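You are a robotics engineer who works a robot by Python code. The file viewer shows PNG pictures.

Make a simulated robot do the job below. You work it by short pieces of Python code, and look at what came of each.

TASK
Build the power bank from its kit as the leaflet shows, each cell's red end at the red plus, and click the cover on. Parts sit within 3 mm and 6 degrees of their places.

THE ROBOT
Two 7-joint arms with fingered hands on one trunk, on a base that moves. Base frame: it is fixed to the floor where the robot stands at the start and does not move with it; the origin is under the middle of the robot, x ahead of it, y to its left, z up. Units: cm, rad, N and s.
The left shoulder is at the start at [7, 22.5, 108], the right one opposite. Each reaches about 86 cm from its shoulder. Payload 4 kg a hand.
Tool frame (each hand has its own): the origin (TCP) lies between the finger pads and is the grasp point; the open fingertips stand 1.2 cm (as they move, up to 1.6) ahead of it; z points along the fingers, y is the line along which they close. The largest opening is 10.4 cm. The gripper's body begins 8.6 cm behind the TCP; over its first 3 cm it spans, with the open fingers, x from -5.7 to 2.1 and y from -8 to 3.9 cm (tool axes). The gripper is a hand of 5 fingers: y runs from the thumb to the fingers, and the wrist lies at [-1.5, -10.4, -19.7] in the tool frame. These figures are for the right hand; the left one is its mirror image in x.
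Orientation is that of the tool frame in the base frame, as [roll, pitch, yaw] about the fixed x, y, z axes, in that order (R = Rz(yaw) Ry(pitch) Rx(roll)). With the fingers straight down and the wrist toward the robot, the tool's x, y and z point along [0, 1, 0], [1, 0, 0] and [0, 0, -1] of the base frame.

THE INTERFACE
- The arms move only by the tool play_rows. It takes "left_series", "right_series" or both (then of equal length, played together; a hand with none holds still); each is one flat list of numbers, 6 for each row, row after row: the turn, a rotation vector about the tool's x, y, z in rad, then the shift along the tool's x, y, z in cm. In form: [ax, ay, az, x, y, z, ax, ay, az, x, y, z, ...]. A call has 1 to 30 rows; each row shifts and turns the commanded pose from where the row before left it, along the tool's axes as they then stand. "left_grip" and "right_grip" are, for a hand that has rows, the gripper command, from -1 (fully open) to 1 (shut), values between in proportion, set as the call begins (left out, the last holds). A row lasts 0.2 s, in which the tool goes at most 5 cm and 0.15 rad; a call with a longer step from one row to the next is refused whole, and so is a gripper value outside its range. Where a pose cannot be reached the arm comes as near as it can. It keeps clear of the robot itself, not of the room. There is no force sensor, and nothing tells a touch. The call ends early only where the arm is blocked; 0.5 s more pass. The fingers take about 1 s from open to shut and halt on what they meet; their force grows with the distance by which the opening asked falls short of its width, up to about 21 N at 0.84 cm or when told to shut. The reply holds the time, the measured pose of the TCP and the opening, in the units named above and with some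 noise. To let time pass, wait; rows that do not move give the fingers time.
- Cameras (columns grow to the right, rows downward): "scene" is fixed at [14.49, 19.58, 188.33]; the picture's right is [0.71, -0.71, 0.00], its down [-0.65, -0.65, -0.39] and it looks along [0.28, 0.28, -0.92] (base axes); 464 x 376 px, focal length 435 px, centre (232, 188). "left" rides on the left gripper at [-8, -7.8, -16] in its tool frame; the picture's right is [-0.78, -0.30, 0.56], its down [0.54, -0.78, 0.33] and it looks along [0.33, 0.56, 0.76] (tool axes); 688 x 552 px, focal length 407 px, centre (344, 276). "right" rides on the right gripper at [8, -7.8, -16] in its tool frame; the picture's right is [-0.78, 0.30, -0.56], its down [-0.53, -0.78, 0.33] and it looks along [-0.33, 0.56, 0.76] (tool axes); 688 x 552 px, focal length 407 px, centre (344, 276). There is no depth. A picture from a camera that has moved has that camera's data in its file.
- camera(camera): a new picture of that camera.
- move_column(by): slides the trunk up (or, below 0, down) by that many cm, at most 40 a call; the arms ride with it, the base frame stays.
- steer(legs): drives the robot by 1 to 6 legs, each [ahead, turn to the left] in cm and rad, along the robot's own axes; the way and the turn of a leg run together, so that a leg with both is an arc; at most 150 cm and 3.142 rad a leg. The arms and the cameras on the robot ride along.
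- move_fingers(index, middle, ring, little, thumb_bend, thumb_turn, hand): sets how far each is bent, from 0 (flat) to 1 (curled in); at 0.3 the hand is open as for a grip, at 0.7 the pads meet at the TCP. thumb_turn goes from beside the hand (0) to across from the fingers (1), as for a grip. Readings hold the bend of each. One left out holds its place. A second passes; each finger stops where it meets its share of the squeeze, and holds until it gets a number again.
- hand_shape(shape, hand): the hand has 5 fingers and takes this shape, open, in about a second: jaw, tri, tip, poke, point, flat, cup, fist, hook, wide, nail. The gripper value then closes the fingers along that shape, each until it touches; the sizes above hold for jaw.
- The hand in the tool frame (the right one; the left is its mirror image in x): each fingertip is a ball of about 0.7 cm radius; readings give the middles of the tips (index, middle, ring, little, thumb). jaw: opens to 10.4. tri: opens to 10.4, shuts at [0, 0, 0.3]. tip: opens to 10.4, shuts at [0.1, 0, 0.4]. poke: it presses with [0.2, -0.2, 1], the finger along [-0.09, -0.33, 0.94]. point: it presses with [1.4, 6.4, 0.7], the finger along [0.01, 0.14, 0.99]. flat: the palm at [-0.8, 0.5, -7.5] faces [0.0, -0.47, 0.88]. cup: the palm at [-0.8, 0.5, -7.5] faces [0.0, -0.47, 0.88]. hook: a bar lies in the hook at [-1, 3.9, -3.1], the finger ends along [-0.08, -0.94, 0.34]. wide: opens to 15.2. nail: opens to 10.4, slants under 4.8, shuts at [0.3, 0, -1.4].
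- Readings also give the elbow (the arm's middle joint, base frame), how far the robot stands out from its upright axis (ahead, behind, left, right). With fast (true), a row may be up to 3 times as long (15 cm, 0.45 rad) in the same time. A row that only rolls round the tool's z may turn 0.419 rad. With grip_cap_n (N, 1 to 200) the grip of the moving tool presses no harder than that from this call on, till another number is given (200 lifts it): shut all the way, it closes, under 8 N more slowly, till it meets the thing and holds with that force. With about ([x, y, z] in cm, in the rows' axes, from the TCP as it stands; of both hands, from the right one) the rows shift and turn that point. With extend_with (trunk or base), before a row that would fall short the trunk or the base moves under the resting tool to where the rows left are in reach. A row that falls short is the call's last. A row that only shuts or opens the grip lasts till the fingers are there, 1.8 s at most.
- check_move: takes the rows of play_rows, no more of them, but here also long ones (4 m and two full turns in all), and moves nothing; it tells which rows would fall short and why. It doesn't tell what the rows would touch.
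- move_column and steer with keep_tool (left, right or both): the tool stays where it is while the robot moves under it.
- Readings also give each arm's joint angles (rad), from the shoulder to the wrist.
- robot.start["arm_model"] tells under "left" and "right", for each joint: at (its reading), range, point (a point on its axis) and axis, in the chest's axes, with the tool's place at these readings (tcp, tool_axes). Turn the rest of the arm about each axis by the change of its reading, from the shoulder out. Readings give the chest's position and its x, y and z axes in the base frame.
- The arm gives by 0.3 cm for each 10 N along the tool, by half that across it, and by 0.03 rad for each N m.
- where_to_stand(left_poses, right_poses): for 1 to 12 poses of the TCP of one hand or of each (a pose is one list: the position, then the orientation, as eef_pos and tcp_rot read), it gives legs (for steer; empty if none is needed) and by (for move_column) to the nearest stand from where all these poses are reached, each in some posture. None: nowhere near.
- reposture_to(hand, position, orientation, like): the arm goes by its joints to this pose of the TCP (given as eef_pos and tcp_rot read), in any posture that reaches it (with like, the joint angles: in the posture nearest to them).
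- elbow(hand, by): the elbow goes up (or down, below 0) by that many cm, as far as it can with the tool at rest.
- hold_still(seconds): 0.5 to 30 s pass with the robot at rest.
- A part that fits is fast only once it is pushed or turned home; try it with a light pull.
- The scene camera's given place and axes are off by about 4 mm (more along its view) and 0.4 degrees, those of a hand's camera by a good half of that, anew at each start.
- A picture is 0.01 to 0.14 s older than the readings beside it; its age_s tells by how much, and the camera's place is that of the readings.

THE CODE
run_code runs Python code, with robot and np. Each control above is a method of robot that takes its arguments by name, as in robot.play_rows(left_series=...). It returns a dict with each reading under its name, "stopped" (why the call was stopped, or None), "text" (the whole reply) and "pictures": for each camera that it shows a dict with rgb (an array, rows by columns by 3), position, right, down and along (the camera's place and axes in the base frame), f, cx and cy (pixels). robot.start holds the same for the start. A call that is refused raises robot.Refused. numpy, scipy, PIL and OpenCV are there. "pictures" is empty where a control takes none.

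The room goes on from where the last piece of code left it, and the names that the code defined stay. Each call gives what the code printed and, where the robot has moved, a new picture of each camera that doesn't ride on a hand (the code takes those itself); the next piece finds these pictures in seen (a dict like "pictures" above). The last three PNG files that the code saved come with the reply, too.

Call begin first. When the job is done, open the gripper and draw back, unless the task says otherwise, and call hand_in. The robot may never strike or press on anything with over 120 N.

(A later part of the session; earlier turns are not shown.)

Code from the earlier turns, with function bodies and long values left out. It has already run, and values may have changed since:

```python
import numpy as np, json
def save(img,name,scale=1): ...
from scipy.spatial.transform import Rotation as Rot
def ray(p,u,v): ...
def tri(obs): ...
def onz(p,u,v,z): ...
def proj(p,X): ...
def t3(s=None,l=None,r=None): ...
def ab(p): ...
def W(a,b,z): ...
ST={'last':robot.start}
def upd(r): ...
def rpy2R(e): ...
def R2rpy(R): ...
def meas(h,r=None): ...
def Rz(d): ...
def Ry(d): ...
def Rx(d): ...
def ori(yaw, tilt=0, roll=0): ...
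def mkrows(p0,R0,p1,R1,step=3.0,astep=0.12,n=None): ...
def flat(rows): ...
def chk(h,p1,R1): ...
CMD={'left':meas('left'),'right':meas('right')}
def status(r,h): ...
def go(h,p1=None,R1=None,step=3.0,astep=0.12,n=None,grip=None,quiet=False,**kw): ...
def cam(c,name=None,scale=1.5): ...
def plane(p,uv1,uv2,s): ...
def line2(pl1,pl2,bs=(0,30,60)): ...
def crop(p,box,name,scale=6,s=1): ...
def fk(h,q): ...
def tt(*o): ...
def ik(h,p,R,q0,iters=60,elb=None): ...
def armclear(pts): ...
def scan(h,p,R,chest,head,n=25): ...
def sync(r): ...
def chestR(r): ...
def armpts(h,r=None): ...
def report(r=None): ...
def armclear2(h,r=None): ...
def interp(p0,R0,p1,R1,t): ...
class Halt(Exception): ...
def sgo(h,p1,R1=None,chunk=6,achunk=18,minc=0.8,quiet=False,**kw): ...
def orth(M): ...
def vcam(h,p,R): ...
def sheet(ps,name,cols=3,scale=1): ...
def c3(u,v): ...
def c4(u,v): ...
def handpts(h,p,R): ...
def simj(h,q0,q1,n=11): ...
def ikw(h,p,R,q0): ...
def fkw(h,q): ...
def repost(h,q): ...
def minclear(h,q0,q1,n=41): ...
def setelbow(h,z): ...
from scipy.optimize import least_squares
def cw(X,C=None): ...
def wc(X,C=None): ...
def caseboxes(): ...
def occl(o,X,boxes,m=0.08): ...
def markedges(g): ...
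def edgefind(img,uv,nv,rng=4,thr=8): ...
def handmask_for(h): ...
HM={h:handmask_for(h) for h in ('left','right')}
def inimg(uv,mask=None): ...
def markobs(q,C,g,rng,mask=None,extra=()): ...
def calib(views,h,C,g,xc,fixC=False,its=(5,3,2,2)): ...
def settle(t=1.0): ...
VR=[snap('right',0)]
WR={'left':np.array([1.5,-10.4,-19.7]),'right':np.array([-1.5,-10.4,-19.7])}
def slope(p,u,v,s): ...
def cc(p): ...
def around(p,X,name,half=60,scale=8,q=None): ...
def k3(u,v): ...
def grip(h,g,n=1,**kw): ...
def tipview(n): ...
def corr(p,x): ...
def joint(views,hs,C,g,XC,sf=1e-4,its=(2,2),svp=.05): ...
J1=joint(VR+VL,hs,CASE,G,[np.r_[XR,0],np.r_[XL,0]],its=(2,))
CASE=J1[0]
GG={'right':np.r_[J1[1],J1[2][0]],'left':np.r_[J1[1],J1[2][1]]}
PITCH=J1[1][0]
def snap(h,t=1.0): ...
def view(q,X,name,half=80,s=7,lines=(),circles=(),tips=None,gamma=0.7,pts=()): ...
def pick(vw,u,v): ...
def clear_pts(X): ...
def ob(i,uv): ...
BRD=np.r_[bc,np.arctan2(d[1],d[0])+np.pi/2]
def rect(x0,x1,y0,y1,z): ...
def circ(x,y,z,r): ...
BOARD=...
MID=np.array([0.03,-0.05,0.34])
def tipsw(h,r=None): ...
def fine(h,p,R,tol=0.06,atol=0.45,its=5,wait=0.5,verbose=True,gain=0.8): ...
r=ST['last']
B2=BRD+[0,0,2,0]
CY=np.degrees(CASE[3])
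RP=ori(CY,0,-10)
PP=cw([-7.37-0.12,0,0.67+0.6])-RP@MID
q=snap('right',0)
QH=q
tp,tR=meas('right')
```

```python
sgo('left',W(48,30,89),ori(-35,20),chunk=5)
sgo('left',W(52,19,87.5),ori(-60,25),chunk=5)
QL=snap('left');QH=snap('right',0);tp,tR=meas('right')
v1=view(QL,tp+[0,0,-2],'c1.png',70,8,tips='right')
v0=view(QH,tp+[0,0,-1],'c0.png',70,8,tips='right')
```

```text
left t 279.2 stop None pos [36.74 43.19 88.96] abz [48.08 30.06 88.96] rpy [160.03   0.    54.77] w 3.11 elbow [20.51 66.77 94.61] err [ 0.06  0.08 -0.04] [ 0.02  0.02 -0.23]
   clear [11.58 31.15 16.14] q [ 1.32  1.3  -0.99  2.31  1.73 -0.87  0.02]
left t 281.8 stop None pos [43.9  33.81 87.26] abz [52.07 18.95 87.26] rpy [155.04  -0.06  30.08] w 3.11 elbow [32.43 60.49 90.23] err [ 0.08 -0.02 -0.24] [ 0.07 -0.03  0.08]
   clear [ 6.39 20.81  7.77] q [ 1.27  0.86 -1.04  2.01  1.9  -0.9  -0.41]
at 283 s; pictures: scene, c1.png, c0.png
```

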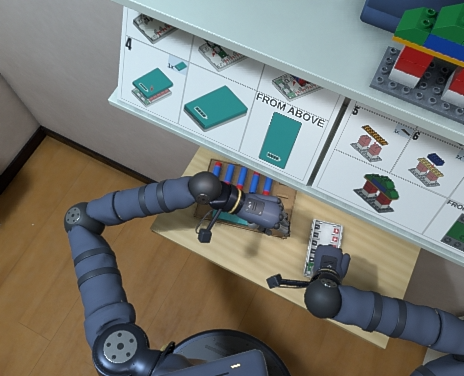

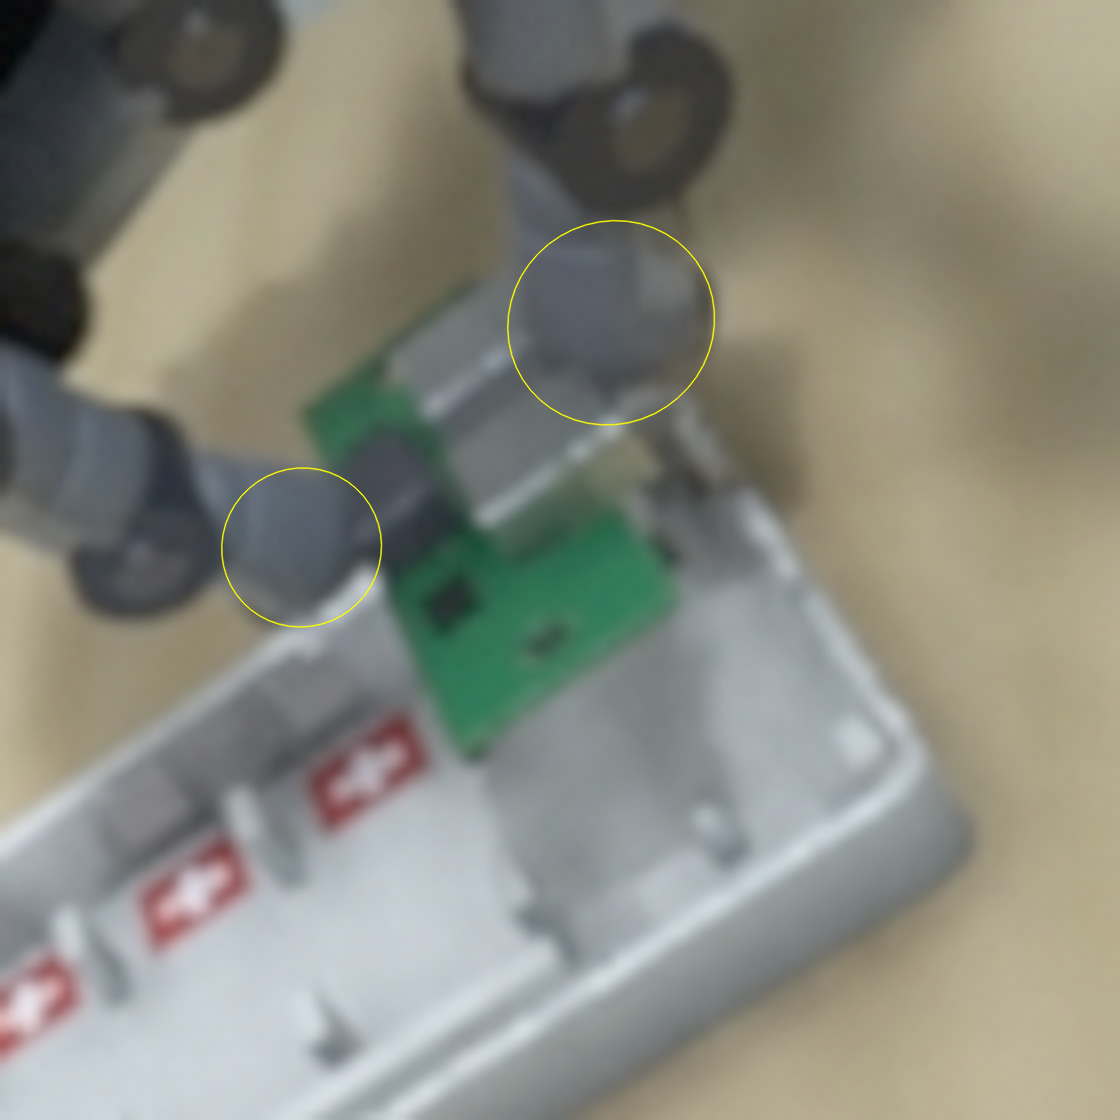

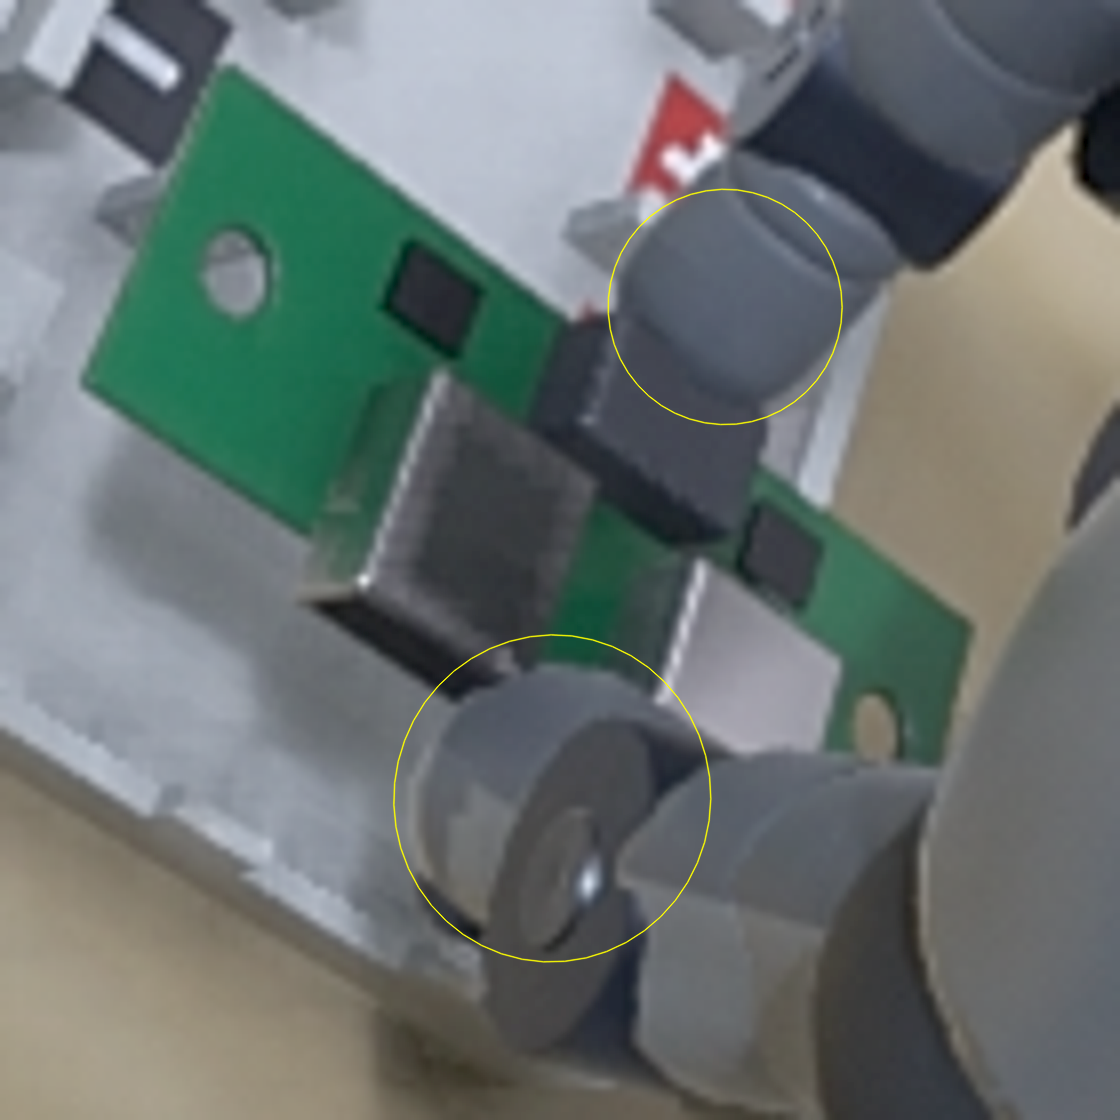

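```python
VRc=[corr(p,J1[3][0]+np.r_[J1[4][i],0]) for i,p in enumerate(VR)]
def casemodel():
    Ls=[]
    for s in (1,-1):
        Ls+=[rect(-8.2,-6.5,s*2.4,s*3.2,PADZ),circ(PINU,s*2.8,PADZ,.22),np.array([[PINU,s*2.8,PADZ],[PINU,s*2.8,PINZ]]),rect(-5.7,5.8,s*3.32,s*3.62,1.25),rect(-8.85,-8.55,s*3.1,s*3.6,1.3)]
        for i in range(6): Ls.append(rect((i-2.5)*PITCH-.14,(i-2.5)*PITCH+.14,s*1.42,s*2.2,1.0))
    Ls+=[rect(-9.12,6.1,-3.92,3.92,1.0)]
    return Ls
PADZ,PINZ,PINU=.55,1.15,-7.35
vs=[view(VRc[i],cw([-7,0,.5]),f'c{k}.png',95,7,lines=[cw(l) for l in casemodel()],gamma=1.3) for k,i in enumerate((2,5,1))]
```

```text
at 283 s; pictures: c0.png, c1.png, c2.png
```

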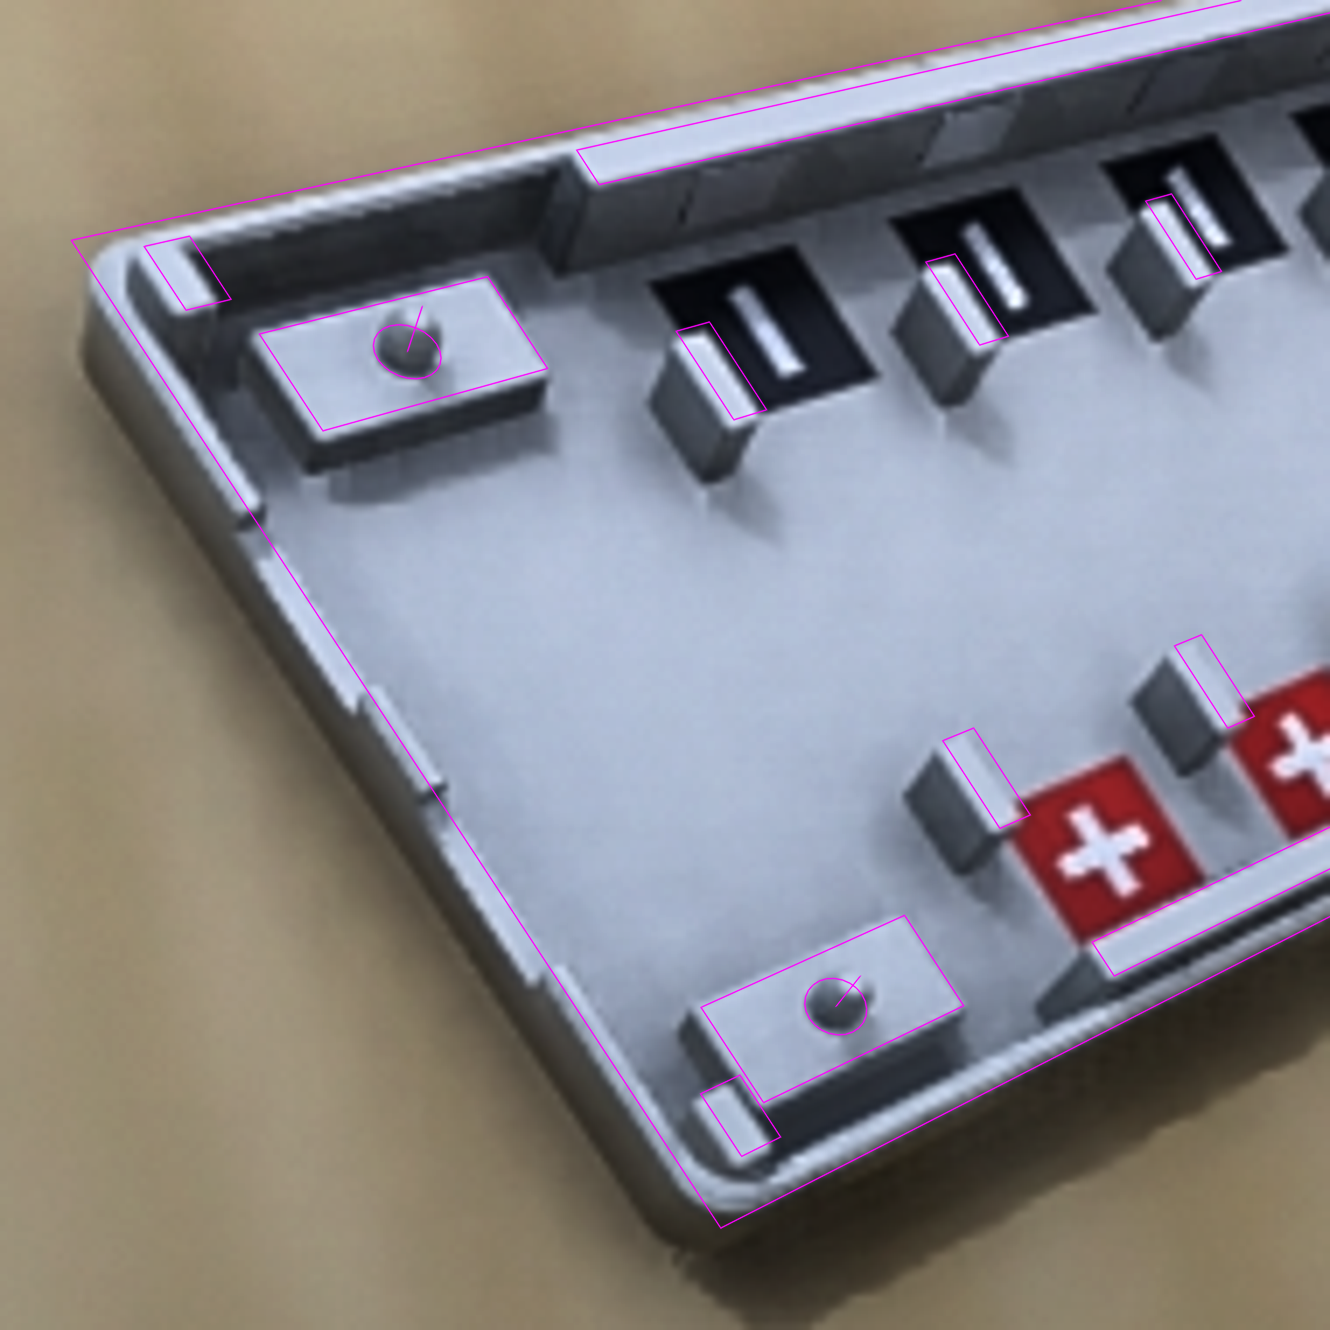

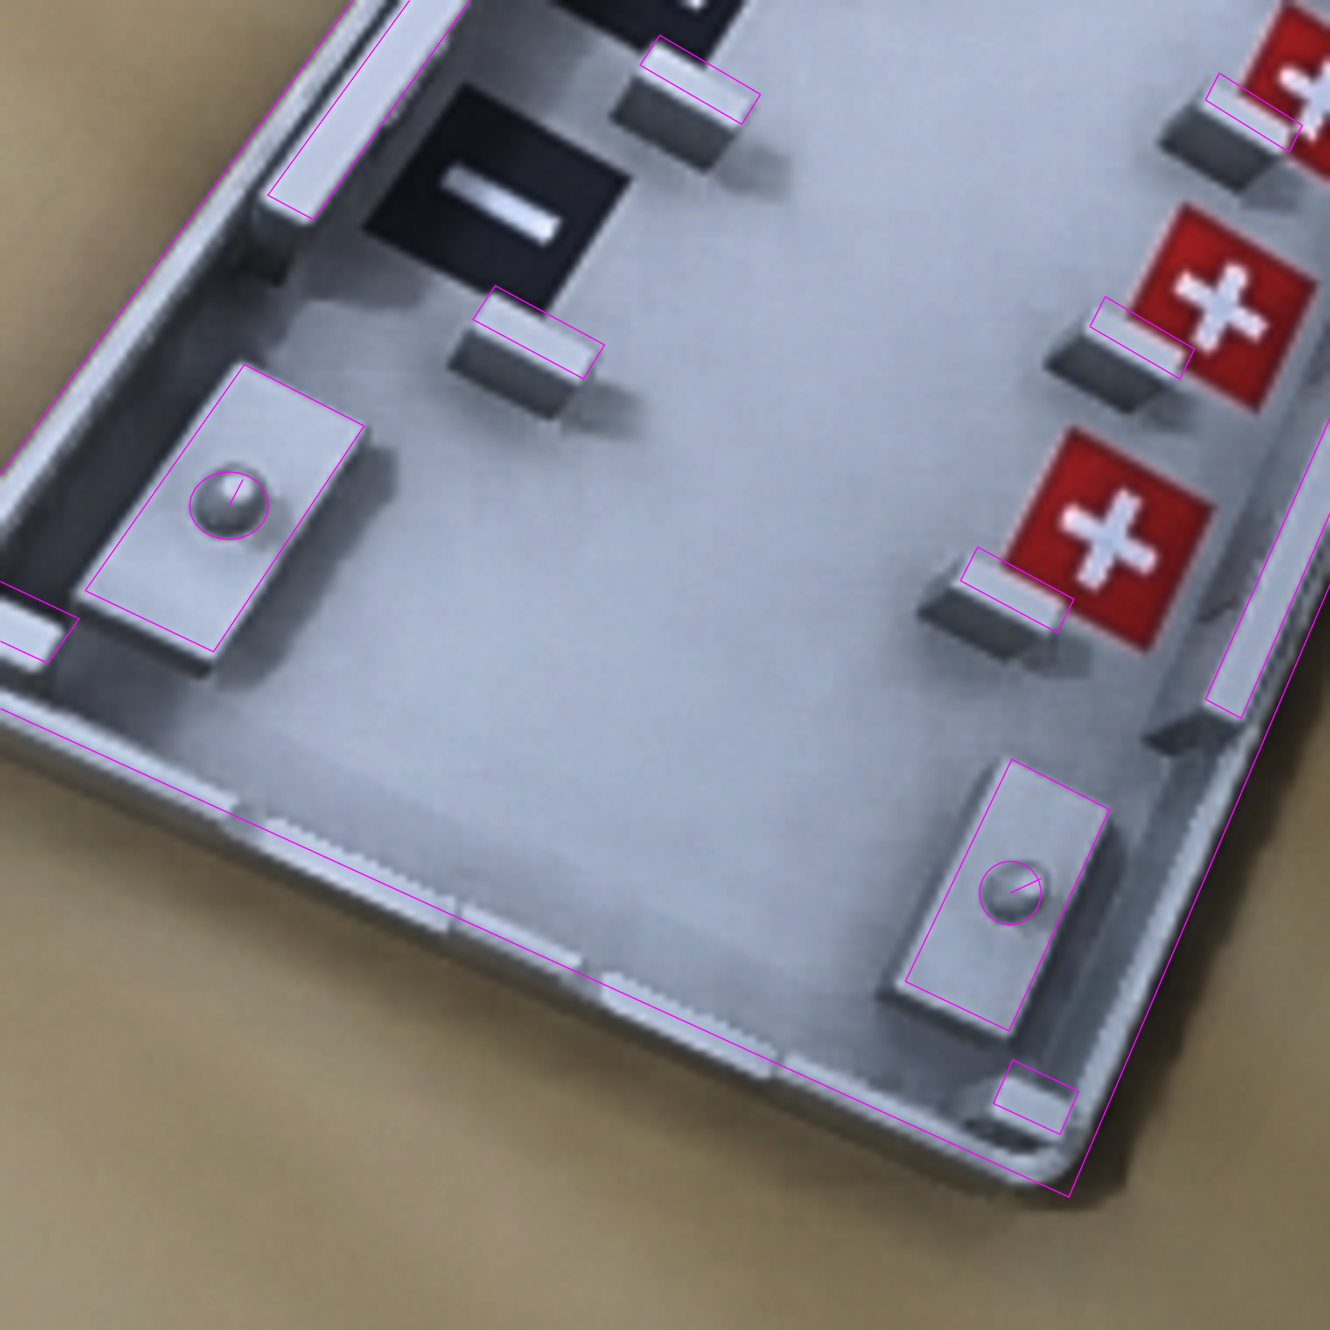

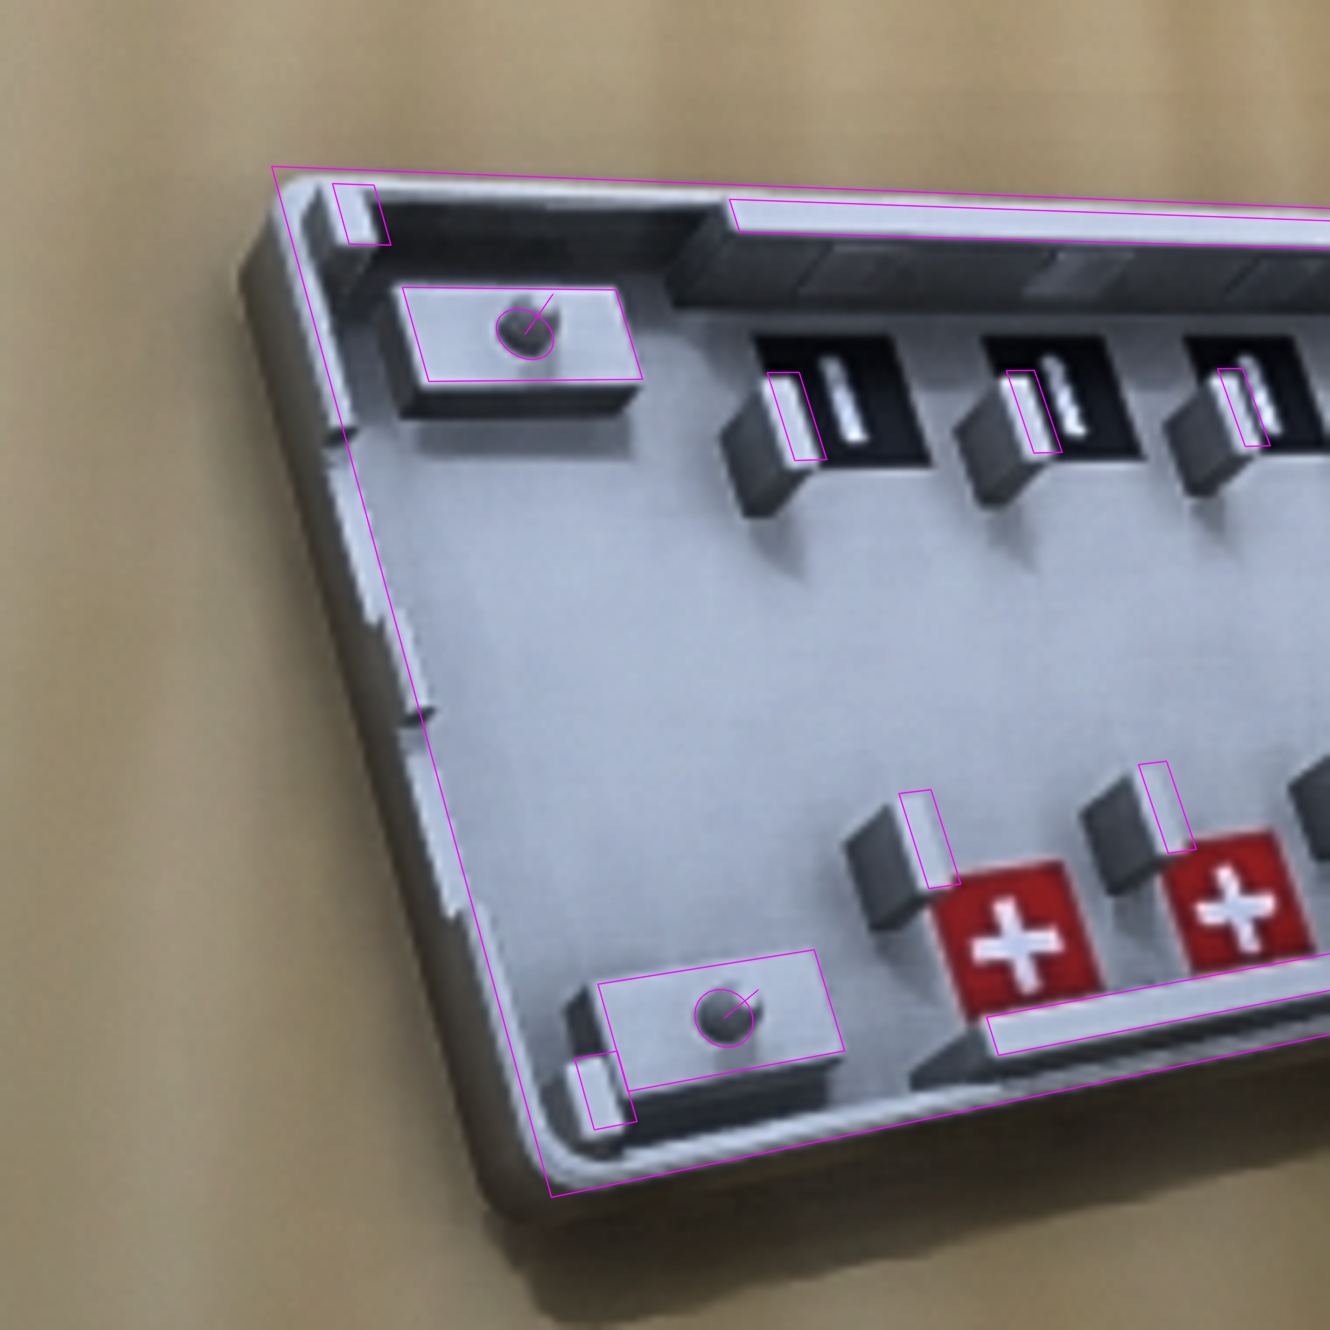

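```python
def casemodel():
    Ls=[]
    for s in (1,-1):
        Ls+=[rect(-8.24,-6.5,s*2.4,s*3.2,.53),circ(-7.35,s*2.8,.53,.21),np.array([[-7.35,s*2.8,.53],[-7.35,s*2.8,1.05]]),rect(-5.72,5.8,s*3.32,s*3.62,1.23),rect(-8.87,-8.6,s*3.1,s*3.58,1.22)]
        for i in range(6): Ls.append(rect((i-2.5)*PITCH-.14,(i-2.5)*PITCH+.14,s*1.42,s*2.2,.93))
    Ls+=[rect(-9.14,6.1,-3.87,3.87,.93)]
    return Ls
def register(q,extra=(),mask=None,C=None,its=(4,2),sp=.1,sa=.002,verbose=True,picks=()):
    C=CASE if C is None else C;g=GG[q['h']];x=np.zeros(6);s_=np.array([sp]*3+[sa]*3)
    mask=HM[q['h']] if mask is None else mask
    for rng in its:
        idx,e,nv=markobs(corr(q,x),C,g,rng,mask,extra);Xw=cw(markedges(g)[0],C)[idx]
        def res(z):
            qq=corr(q,z);rr=((proj(qq,Xw)-e)*nv).sum(1)/.5
            return np.concatenate([np.sign(rr)*np.sqrt(np.log1p(rr**2)),z/s_]+[(proj(qq,cw(X,C))-uv)/.5 for X,uv in picks])
        s=least_squares(res,x,x_scale=s_);x=s.x
    q2=corr(q,x)
    if verbose:
        X=cw([-3,0,1],C);print('reg',q['h'],len(idx),'rms',np.sqrt(np.mean(s.fun[:len(idx)]**2)).round(2) if len(idx) else None,'shift px',proj(q2,X)-proj(q,X),'x',x[:3],x[3:]*1000)
    return q2
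def T6(x,X): return np.asarray(X,float)@Rot.from_rotvec(x[3:]).as_matrix().T+x[:3]
def fitpose(obs,x0,prior=(.5,.5,.5,.1,.1,.1)):
    # obs: (model point, (q,u,v), sigma px); pose in the case frame
    def res(x): return np.concatenate([(proj(q,cw(T6(x,X)))-[u,v])/s for X,(q,u,v),s in obs]+[(x-x0)/np.array(prior)])
    s=least_squares(res,x0,loss='soft_l1');sd=np.sqrt(np.diag(np.linalg.inv(s.jac.T@s.jac)))
    print('pose',s.x[:3],np.degrees(s.x[3:]),'sd',sd[:3],np.degrees(sd[3:]),'res',s.fun[:-6].round(1));return s.x
bbox=[([-8.9,-3.4,3.0],[-6.2,3.4,3.9])]
QHr=register(QH,bbox);QLr=register(QL,bbox)
v0=(QHr,)+v0[1:];v1=(QLr,)+v1[1:]
OB0=[([1.1,3.36,0],(228,62)),([-1.1,3.36,0],(88,378)),([1.1,-3.36,0],(973,628)),([0,2.8,0],(241,272)),([-.1,1.75,.63],(441,370)),([-1.49,1.75,.63],(362,583)),([-.1,.46,.63],(598,479)),([-.1,-.46,.63],(700,558)),([-.1,-1.75,.63],(843,659))]
OB1=[([1.1,3.36,0],(462,752)),([-1.1,3.36,0],(680,594)),([1.1,-3.36,0],(300,412)),([0,2.8,0],(545,643)),([-.1,1.75,.63],(480,523))]
OBpx=[(X,np.array(pick(v0,*uv)[1:])) for X,uv in OB0]
xb=fitpose([(X,pick(v0,*uv),.5) for X,uv in OB0]+[(X,pick(v1,*uv),.8) for X,uv in OB1],np.array([-7.35,0,3.2,0,0,0]))
xb1=fitpose([(X,pick(v0,*uv),.5) for X,uv in OB0],np.array([-7.35,0,3.2,0,0,0]))
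Ls=[cw(T6(xb,l)) for l in BOARD]+[(cw(l),(0,255,255)) for l in casemodel()]
view(QHr,cw([-7,0,2]),'c0.png',90,6,lines=Ls);view(QLr,cw([-7,0,2]),'c1.png',70,8,lines=Ls);
```

```text
reg right 76 rms 0.27 shift px [-0.78  1.95] x [ 0.04 -0.08 -0.07] [1.61 0.55 0.32]
reg left 80 rms 0.58 shift px [ 0.4  -0.33] x [-0.02  0.02  0.06] [-0.1  -0.22 -0.03]
pose [-7.23  0.05  3.45] [-0.52  2.49  0.36] sd [0.02 0.03 0.04] [0.35 0.78 0.25] res [ 0.7 -0.   0.9  2.3 -0.1 -0.  -0.7  0.2 -0.8 -1.7 -0.5 -0.3 -0.6  0.   0.5 -0.2  0.2  0.6 -1.2  0.4 -0.6 -0.7 -0.4 -0.   0.2 -0.4  0.3  0.4]
pose [-7.24  0.06  3.47] [-0.4   2.48  0.39] sd [0.06 0.07 0.09] [0.49 0.85 0.3 ] res [ 0.7 -0.2  1.   2.3 -0.2 -0.1 -0.6  0.1 -0.6 -1.7 -0.3 -0.2 -0.5  0.   0.6 -0.2  0.2  0.6]
at 283 s; pictures: c0.png, c1.png
```

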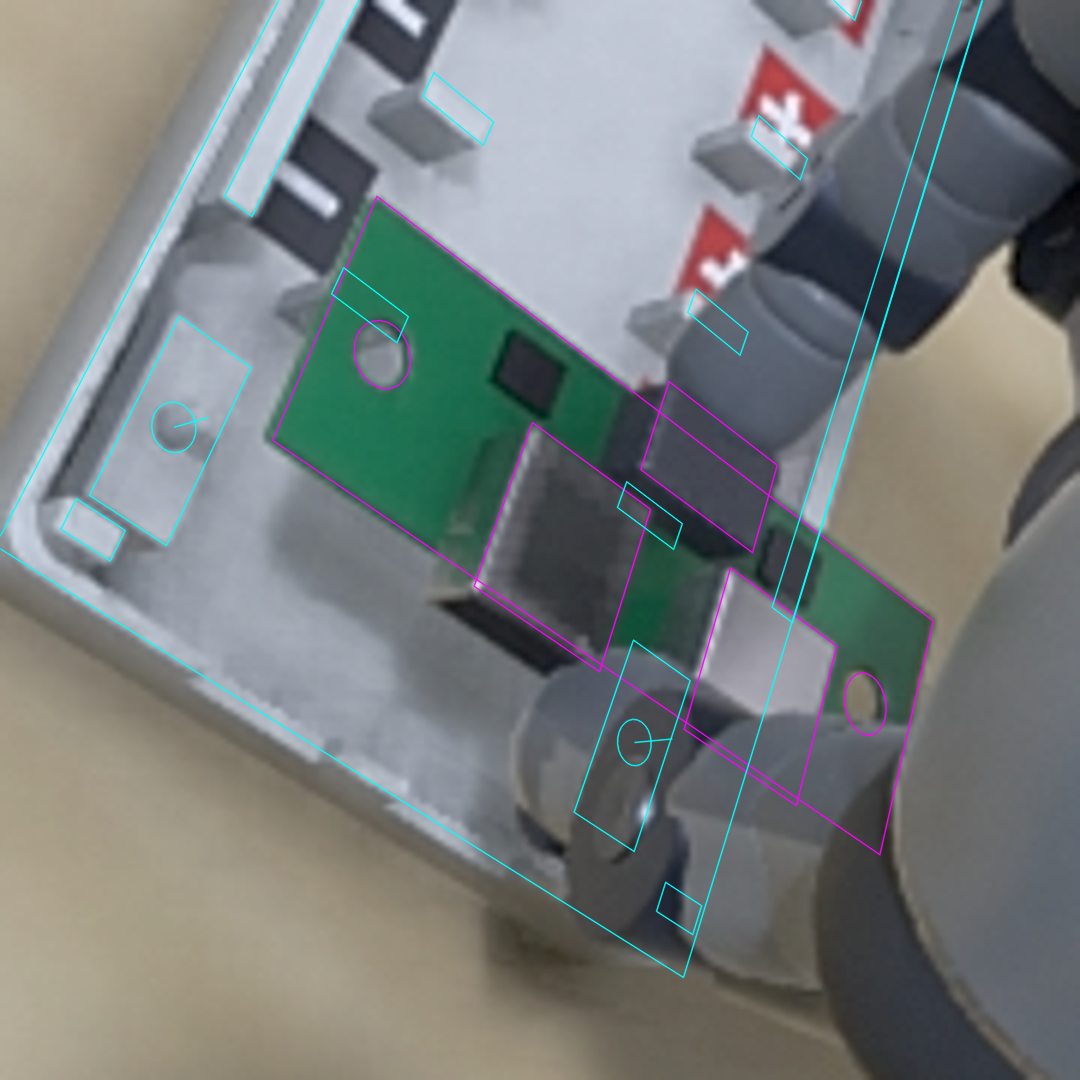

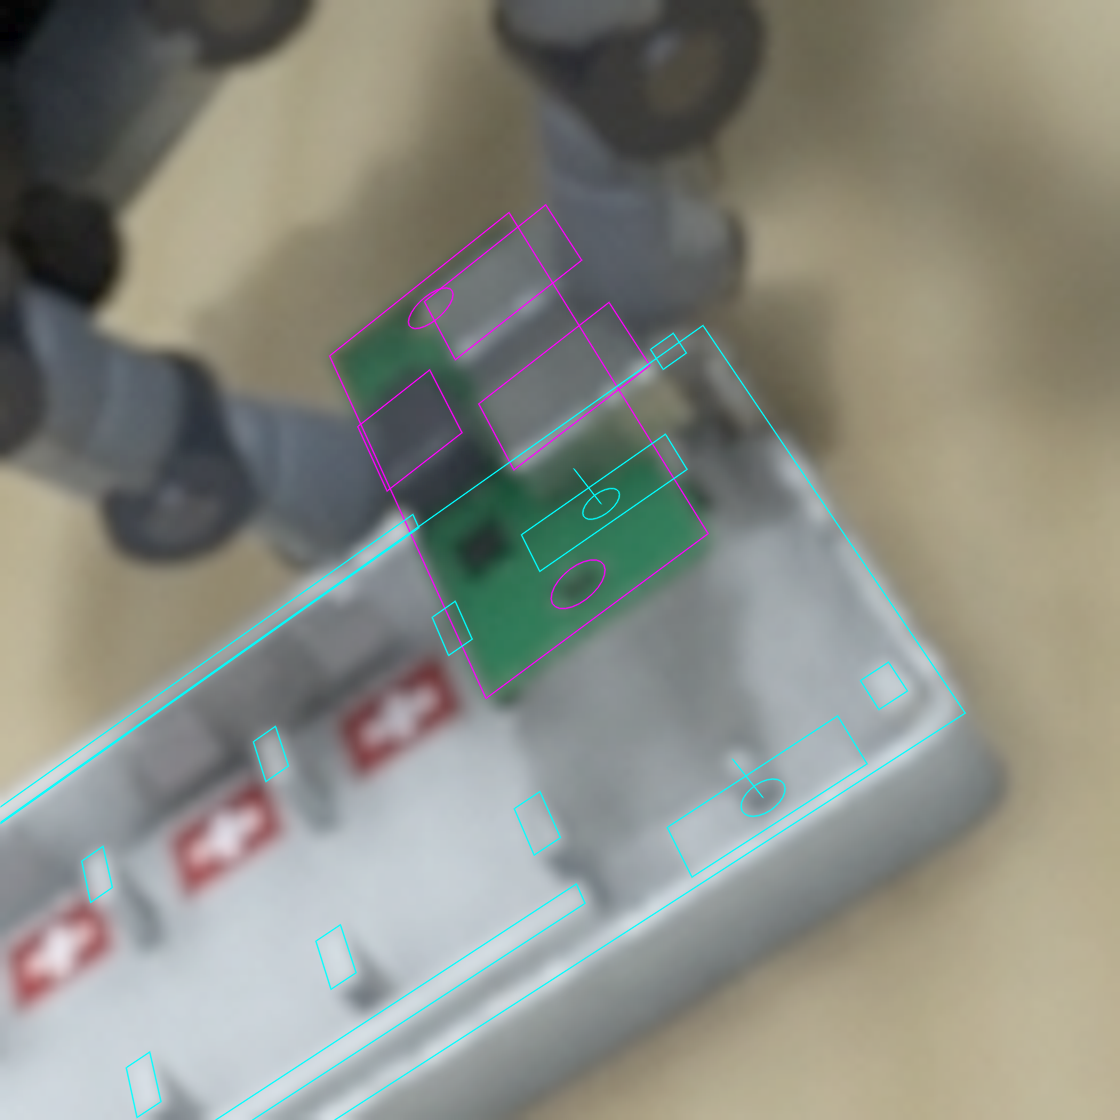

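```python
def camRT(q): return np.array([q['right'],q['down'],q['along']]).T,np.array(q['position'])
def held_store(q,x):
    Rc,pc=camRT(q);Rw=Rz(np.degrees(CASE[3]))@Rot.from_rotvec(x[3:]).as_matrix()
    return Rc.T@(cw(x[:3])-pc),Rc.T@Rw
def held_now(q,H):
    Rc,pc=camRT(q);return np.r_[wc(pc+Rc@H[0]),Rot.from_matrix(Rz(np.degrees(CASE[3])).T@Rc@H[1]).as_rotvec()]
HB=held_store(QHr,xb)
RCASE=lambda: Rz(np.degrees(CASE[3]))
def nudge(h,d,yaw=0,about=None,step=0.4):
    p,R=CMD[h];Rn=Rz(yaw)@R
    pn=p+RCASE()@np.array(d,float)
    if about is not None: pn=pn+(Rz(yaw)-np.eye(3))@(p-about)
    return go(h,pn,Rn,step=step,astep=.03,quiet=True)
def bobs():
    q=snap('right',0.7);x=held_now(q,HB)
    q=register(q,[([-8.9,-3.4,x[2]-.3],[-6.2,3.4,x[2]+.7])],verbose=False);x2=held_now(q,HB)
    print('board',x2[:3],np.degrees(x2[3:]),'unreg',x[:3]);return q,x2
def bservo(z,n=5,tol=0.04):
    for i in range(n+1):
        q,x=bobs();e=np.array([-7.35,0,z])-x[:3];ey=-np.degrees(x[5])
        if (np.abs(e[:2]).max()<tol and abs(e[2])<.08 and abs(ey)<.5) or i==n: break
        nudge('right',e*np.where(np.abs(e)>.3,1,.8),ey*.8 if abs(ey)>.3 else 0)
    return q,x
q,x=bservo(1.9,2)
q,x=bservo(1.45,5)
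QLr=register(snap('left',0),[([-8.9,-3.4,1],[-6.2,3.4,2.1])])
Ls=[cw(T6(x,l)) for l in BOARD]+[(cw(l),(0,255,255)) for l in casemodel()]
view(q,cw([-7,0,1]),'c0.png',90,6,lines=Ls);view(QLr,cw([-7,0,1]),'c1.png',70,8,lines=Ls);
```

```text
board [-7.23  0.04  3.45] [-0.52  2.5   0.36] unreg [-7.29 -0.01  3.35]
board [-7.3   0.13  1.9 ] [-0.49  2.58  0.35] unreg [-7.16  0.14  1.87]
board [-7.36  0.01  1.88] [-0.53  2.51 -0.11] unreg [-7.34  0.09  1.83]
board [-7.36  0.01  1.88] [-0.52  2.51 -0.12] unreg [-7.35  0.08  1.83]
board [-7.43 -0.    1.65] [-0.5   2.42 -0.1 ] unreg [-7.46  0.02  1.55]
board [-7.34 -0.02  1.54] [-0.5   2.39 -0.12] unreg [-7.26  0.01  1.44]
board [-7.35  0.01  1.54] [-0.53  2.35 -0.15] unreg [-7.28  0.04  1.43]
board [-7.35  0.01  1.54] [-0.53  2.35 -0.14] unreg [-7.28  0.04  1.43]
board [-7.3   0.04  1.53] [-0.48  2.27 -0.11] unreg [-7.23  0.07  1.42]
reg left 76 rms 0.57 shift px [ 2.36 -0.21] x [-0.12  0.01  0.01] [-0.07 -1.81  0.17]
at 295 s; pictures: scene, c0.png, c1.png
```

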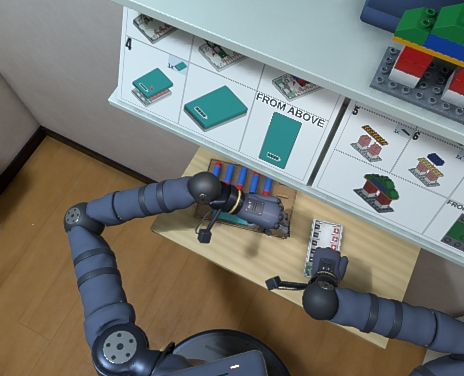

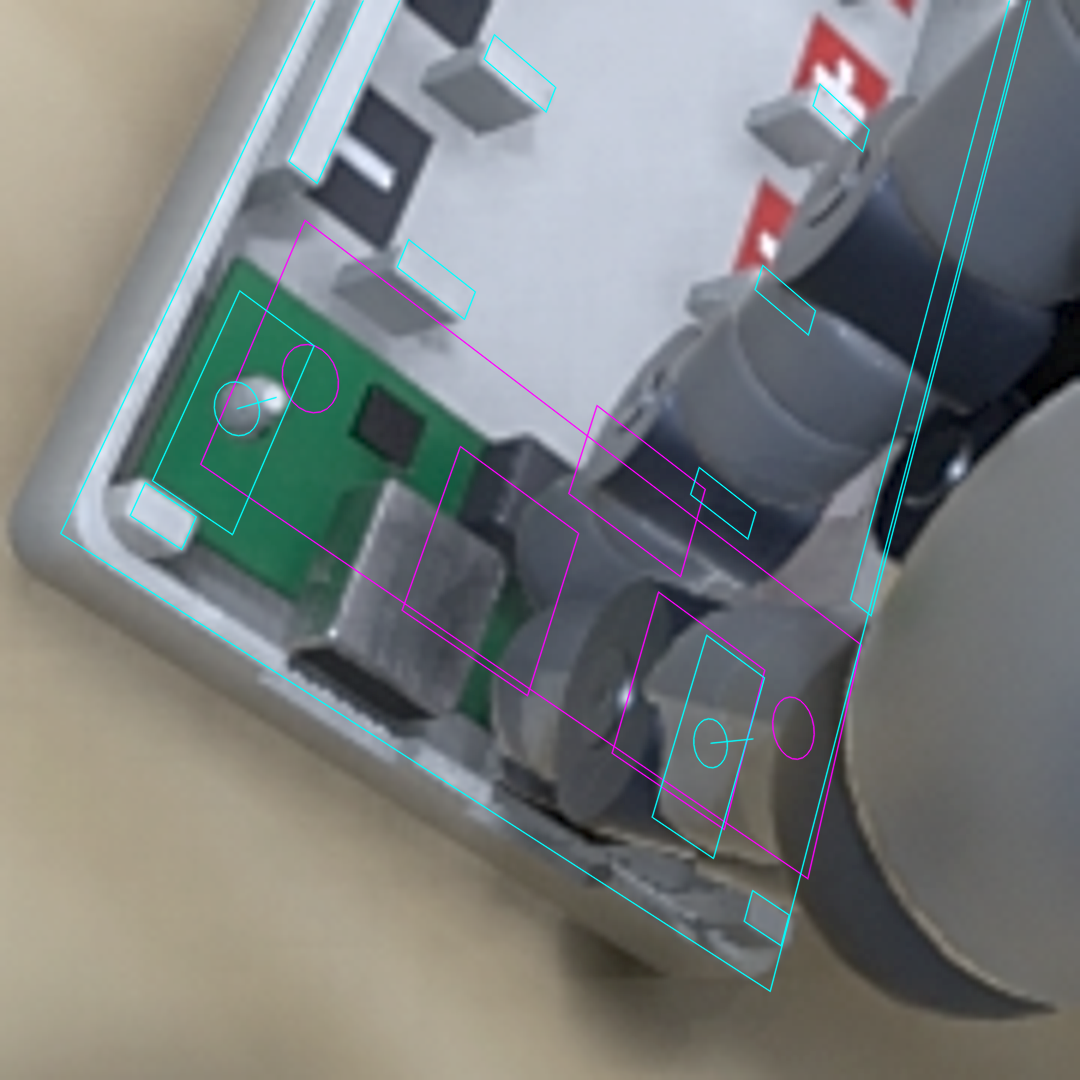

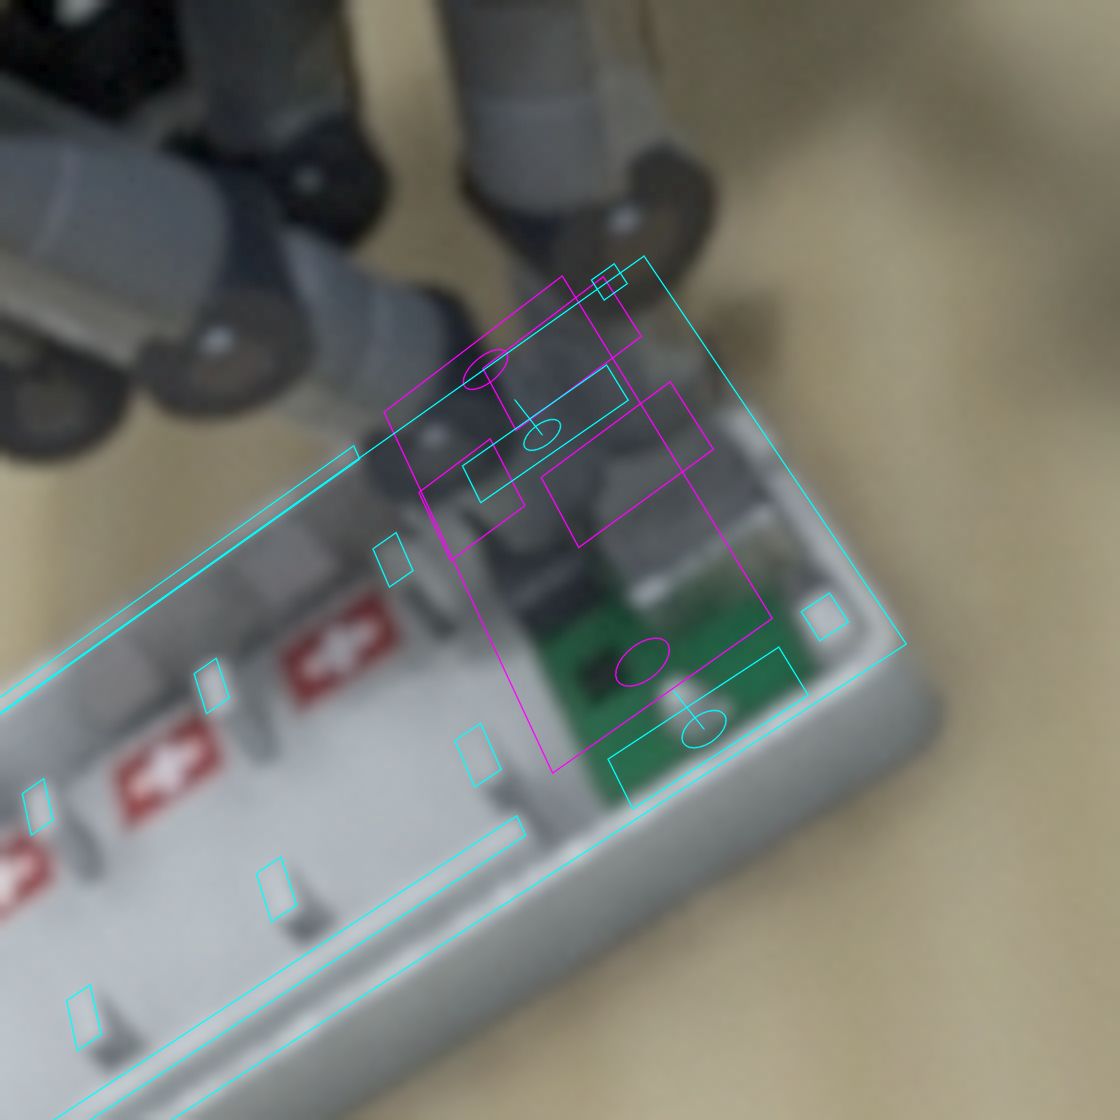

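```python
r=ST['last'];print(r['right_width'],r['right_fingertips'],wc(tipsw('right')))
go('right',CMD['right'][0]+[0,0,2.5],step=0.6)
sgo('right',W(52,-1,85),ori(40,0,0),chunk=5)
q=register(snap('right'));QLr=register(snap('left',0))
xs=np.array([-7.35,0,.69,0,0,0])
Ls=[cw(T6(xs,l)) for l in BOARD]
v0=view(q,cw([-7,0,1]),'c0.png',90,7,lines=Ls);v1=view(QLr,cw([-7,0,1]),'c1.png',60,9,lines=Ls);
```

```text
0.0 [[0.15, 0.17, 0.38], [-0.91, -0.36, -4.76], [-2.55, -0.75, -5.6], [-3.6, -0.75, -6.11], [-0.19, -0.81, 0.38]] [[-7.21  0.14  1.95]
 [-8.2  -0.18  2.  ]]
right t 296.7 stop None pos [45.69 20.18 84.71] abz [49.65  5.42 84.71] rpy [179.91  10.03 121.01] w 0.0 elbow [ 44.67 -25.27 101.17] err [-0.   -0.07  0.12] [ 0.02 -0.09 -0.13]
right t 298.9 stop None pos [49.95 14.56 85.28] abz [52.01 -1.22 85.28] rpy [179.68   0.23 129.89] w 0.0 elbow [ 36.18 -35.79  97.78] err [ 0.08 -0.21  0.28] [ 0.03 -0.39 -0.11]
   clear [ 8.2  27.86 15.63] q [ 1.63  1.04 -1.28  2.35  1.28 -1.44  1.  ]
reg right 206 rms 0.19 shift px [1.35 0.26] x [-0.05 -0.02 -0.03] [-0.94 -0.78  1.17]
reg left 85 rms 0.58 shift px [0.93 1.37] x [-0.04 -0.07  0.01] [ 1.18 -0.81 -0.12]
at 301 s; pictures: scene, c0.png, c1.png
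```

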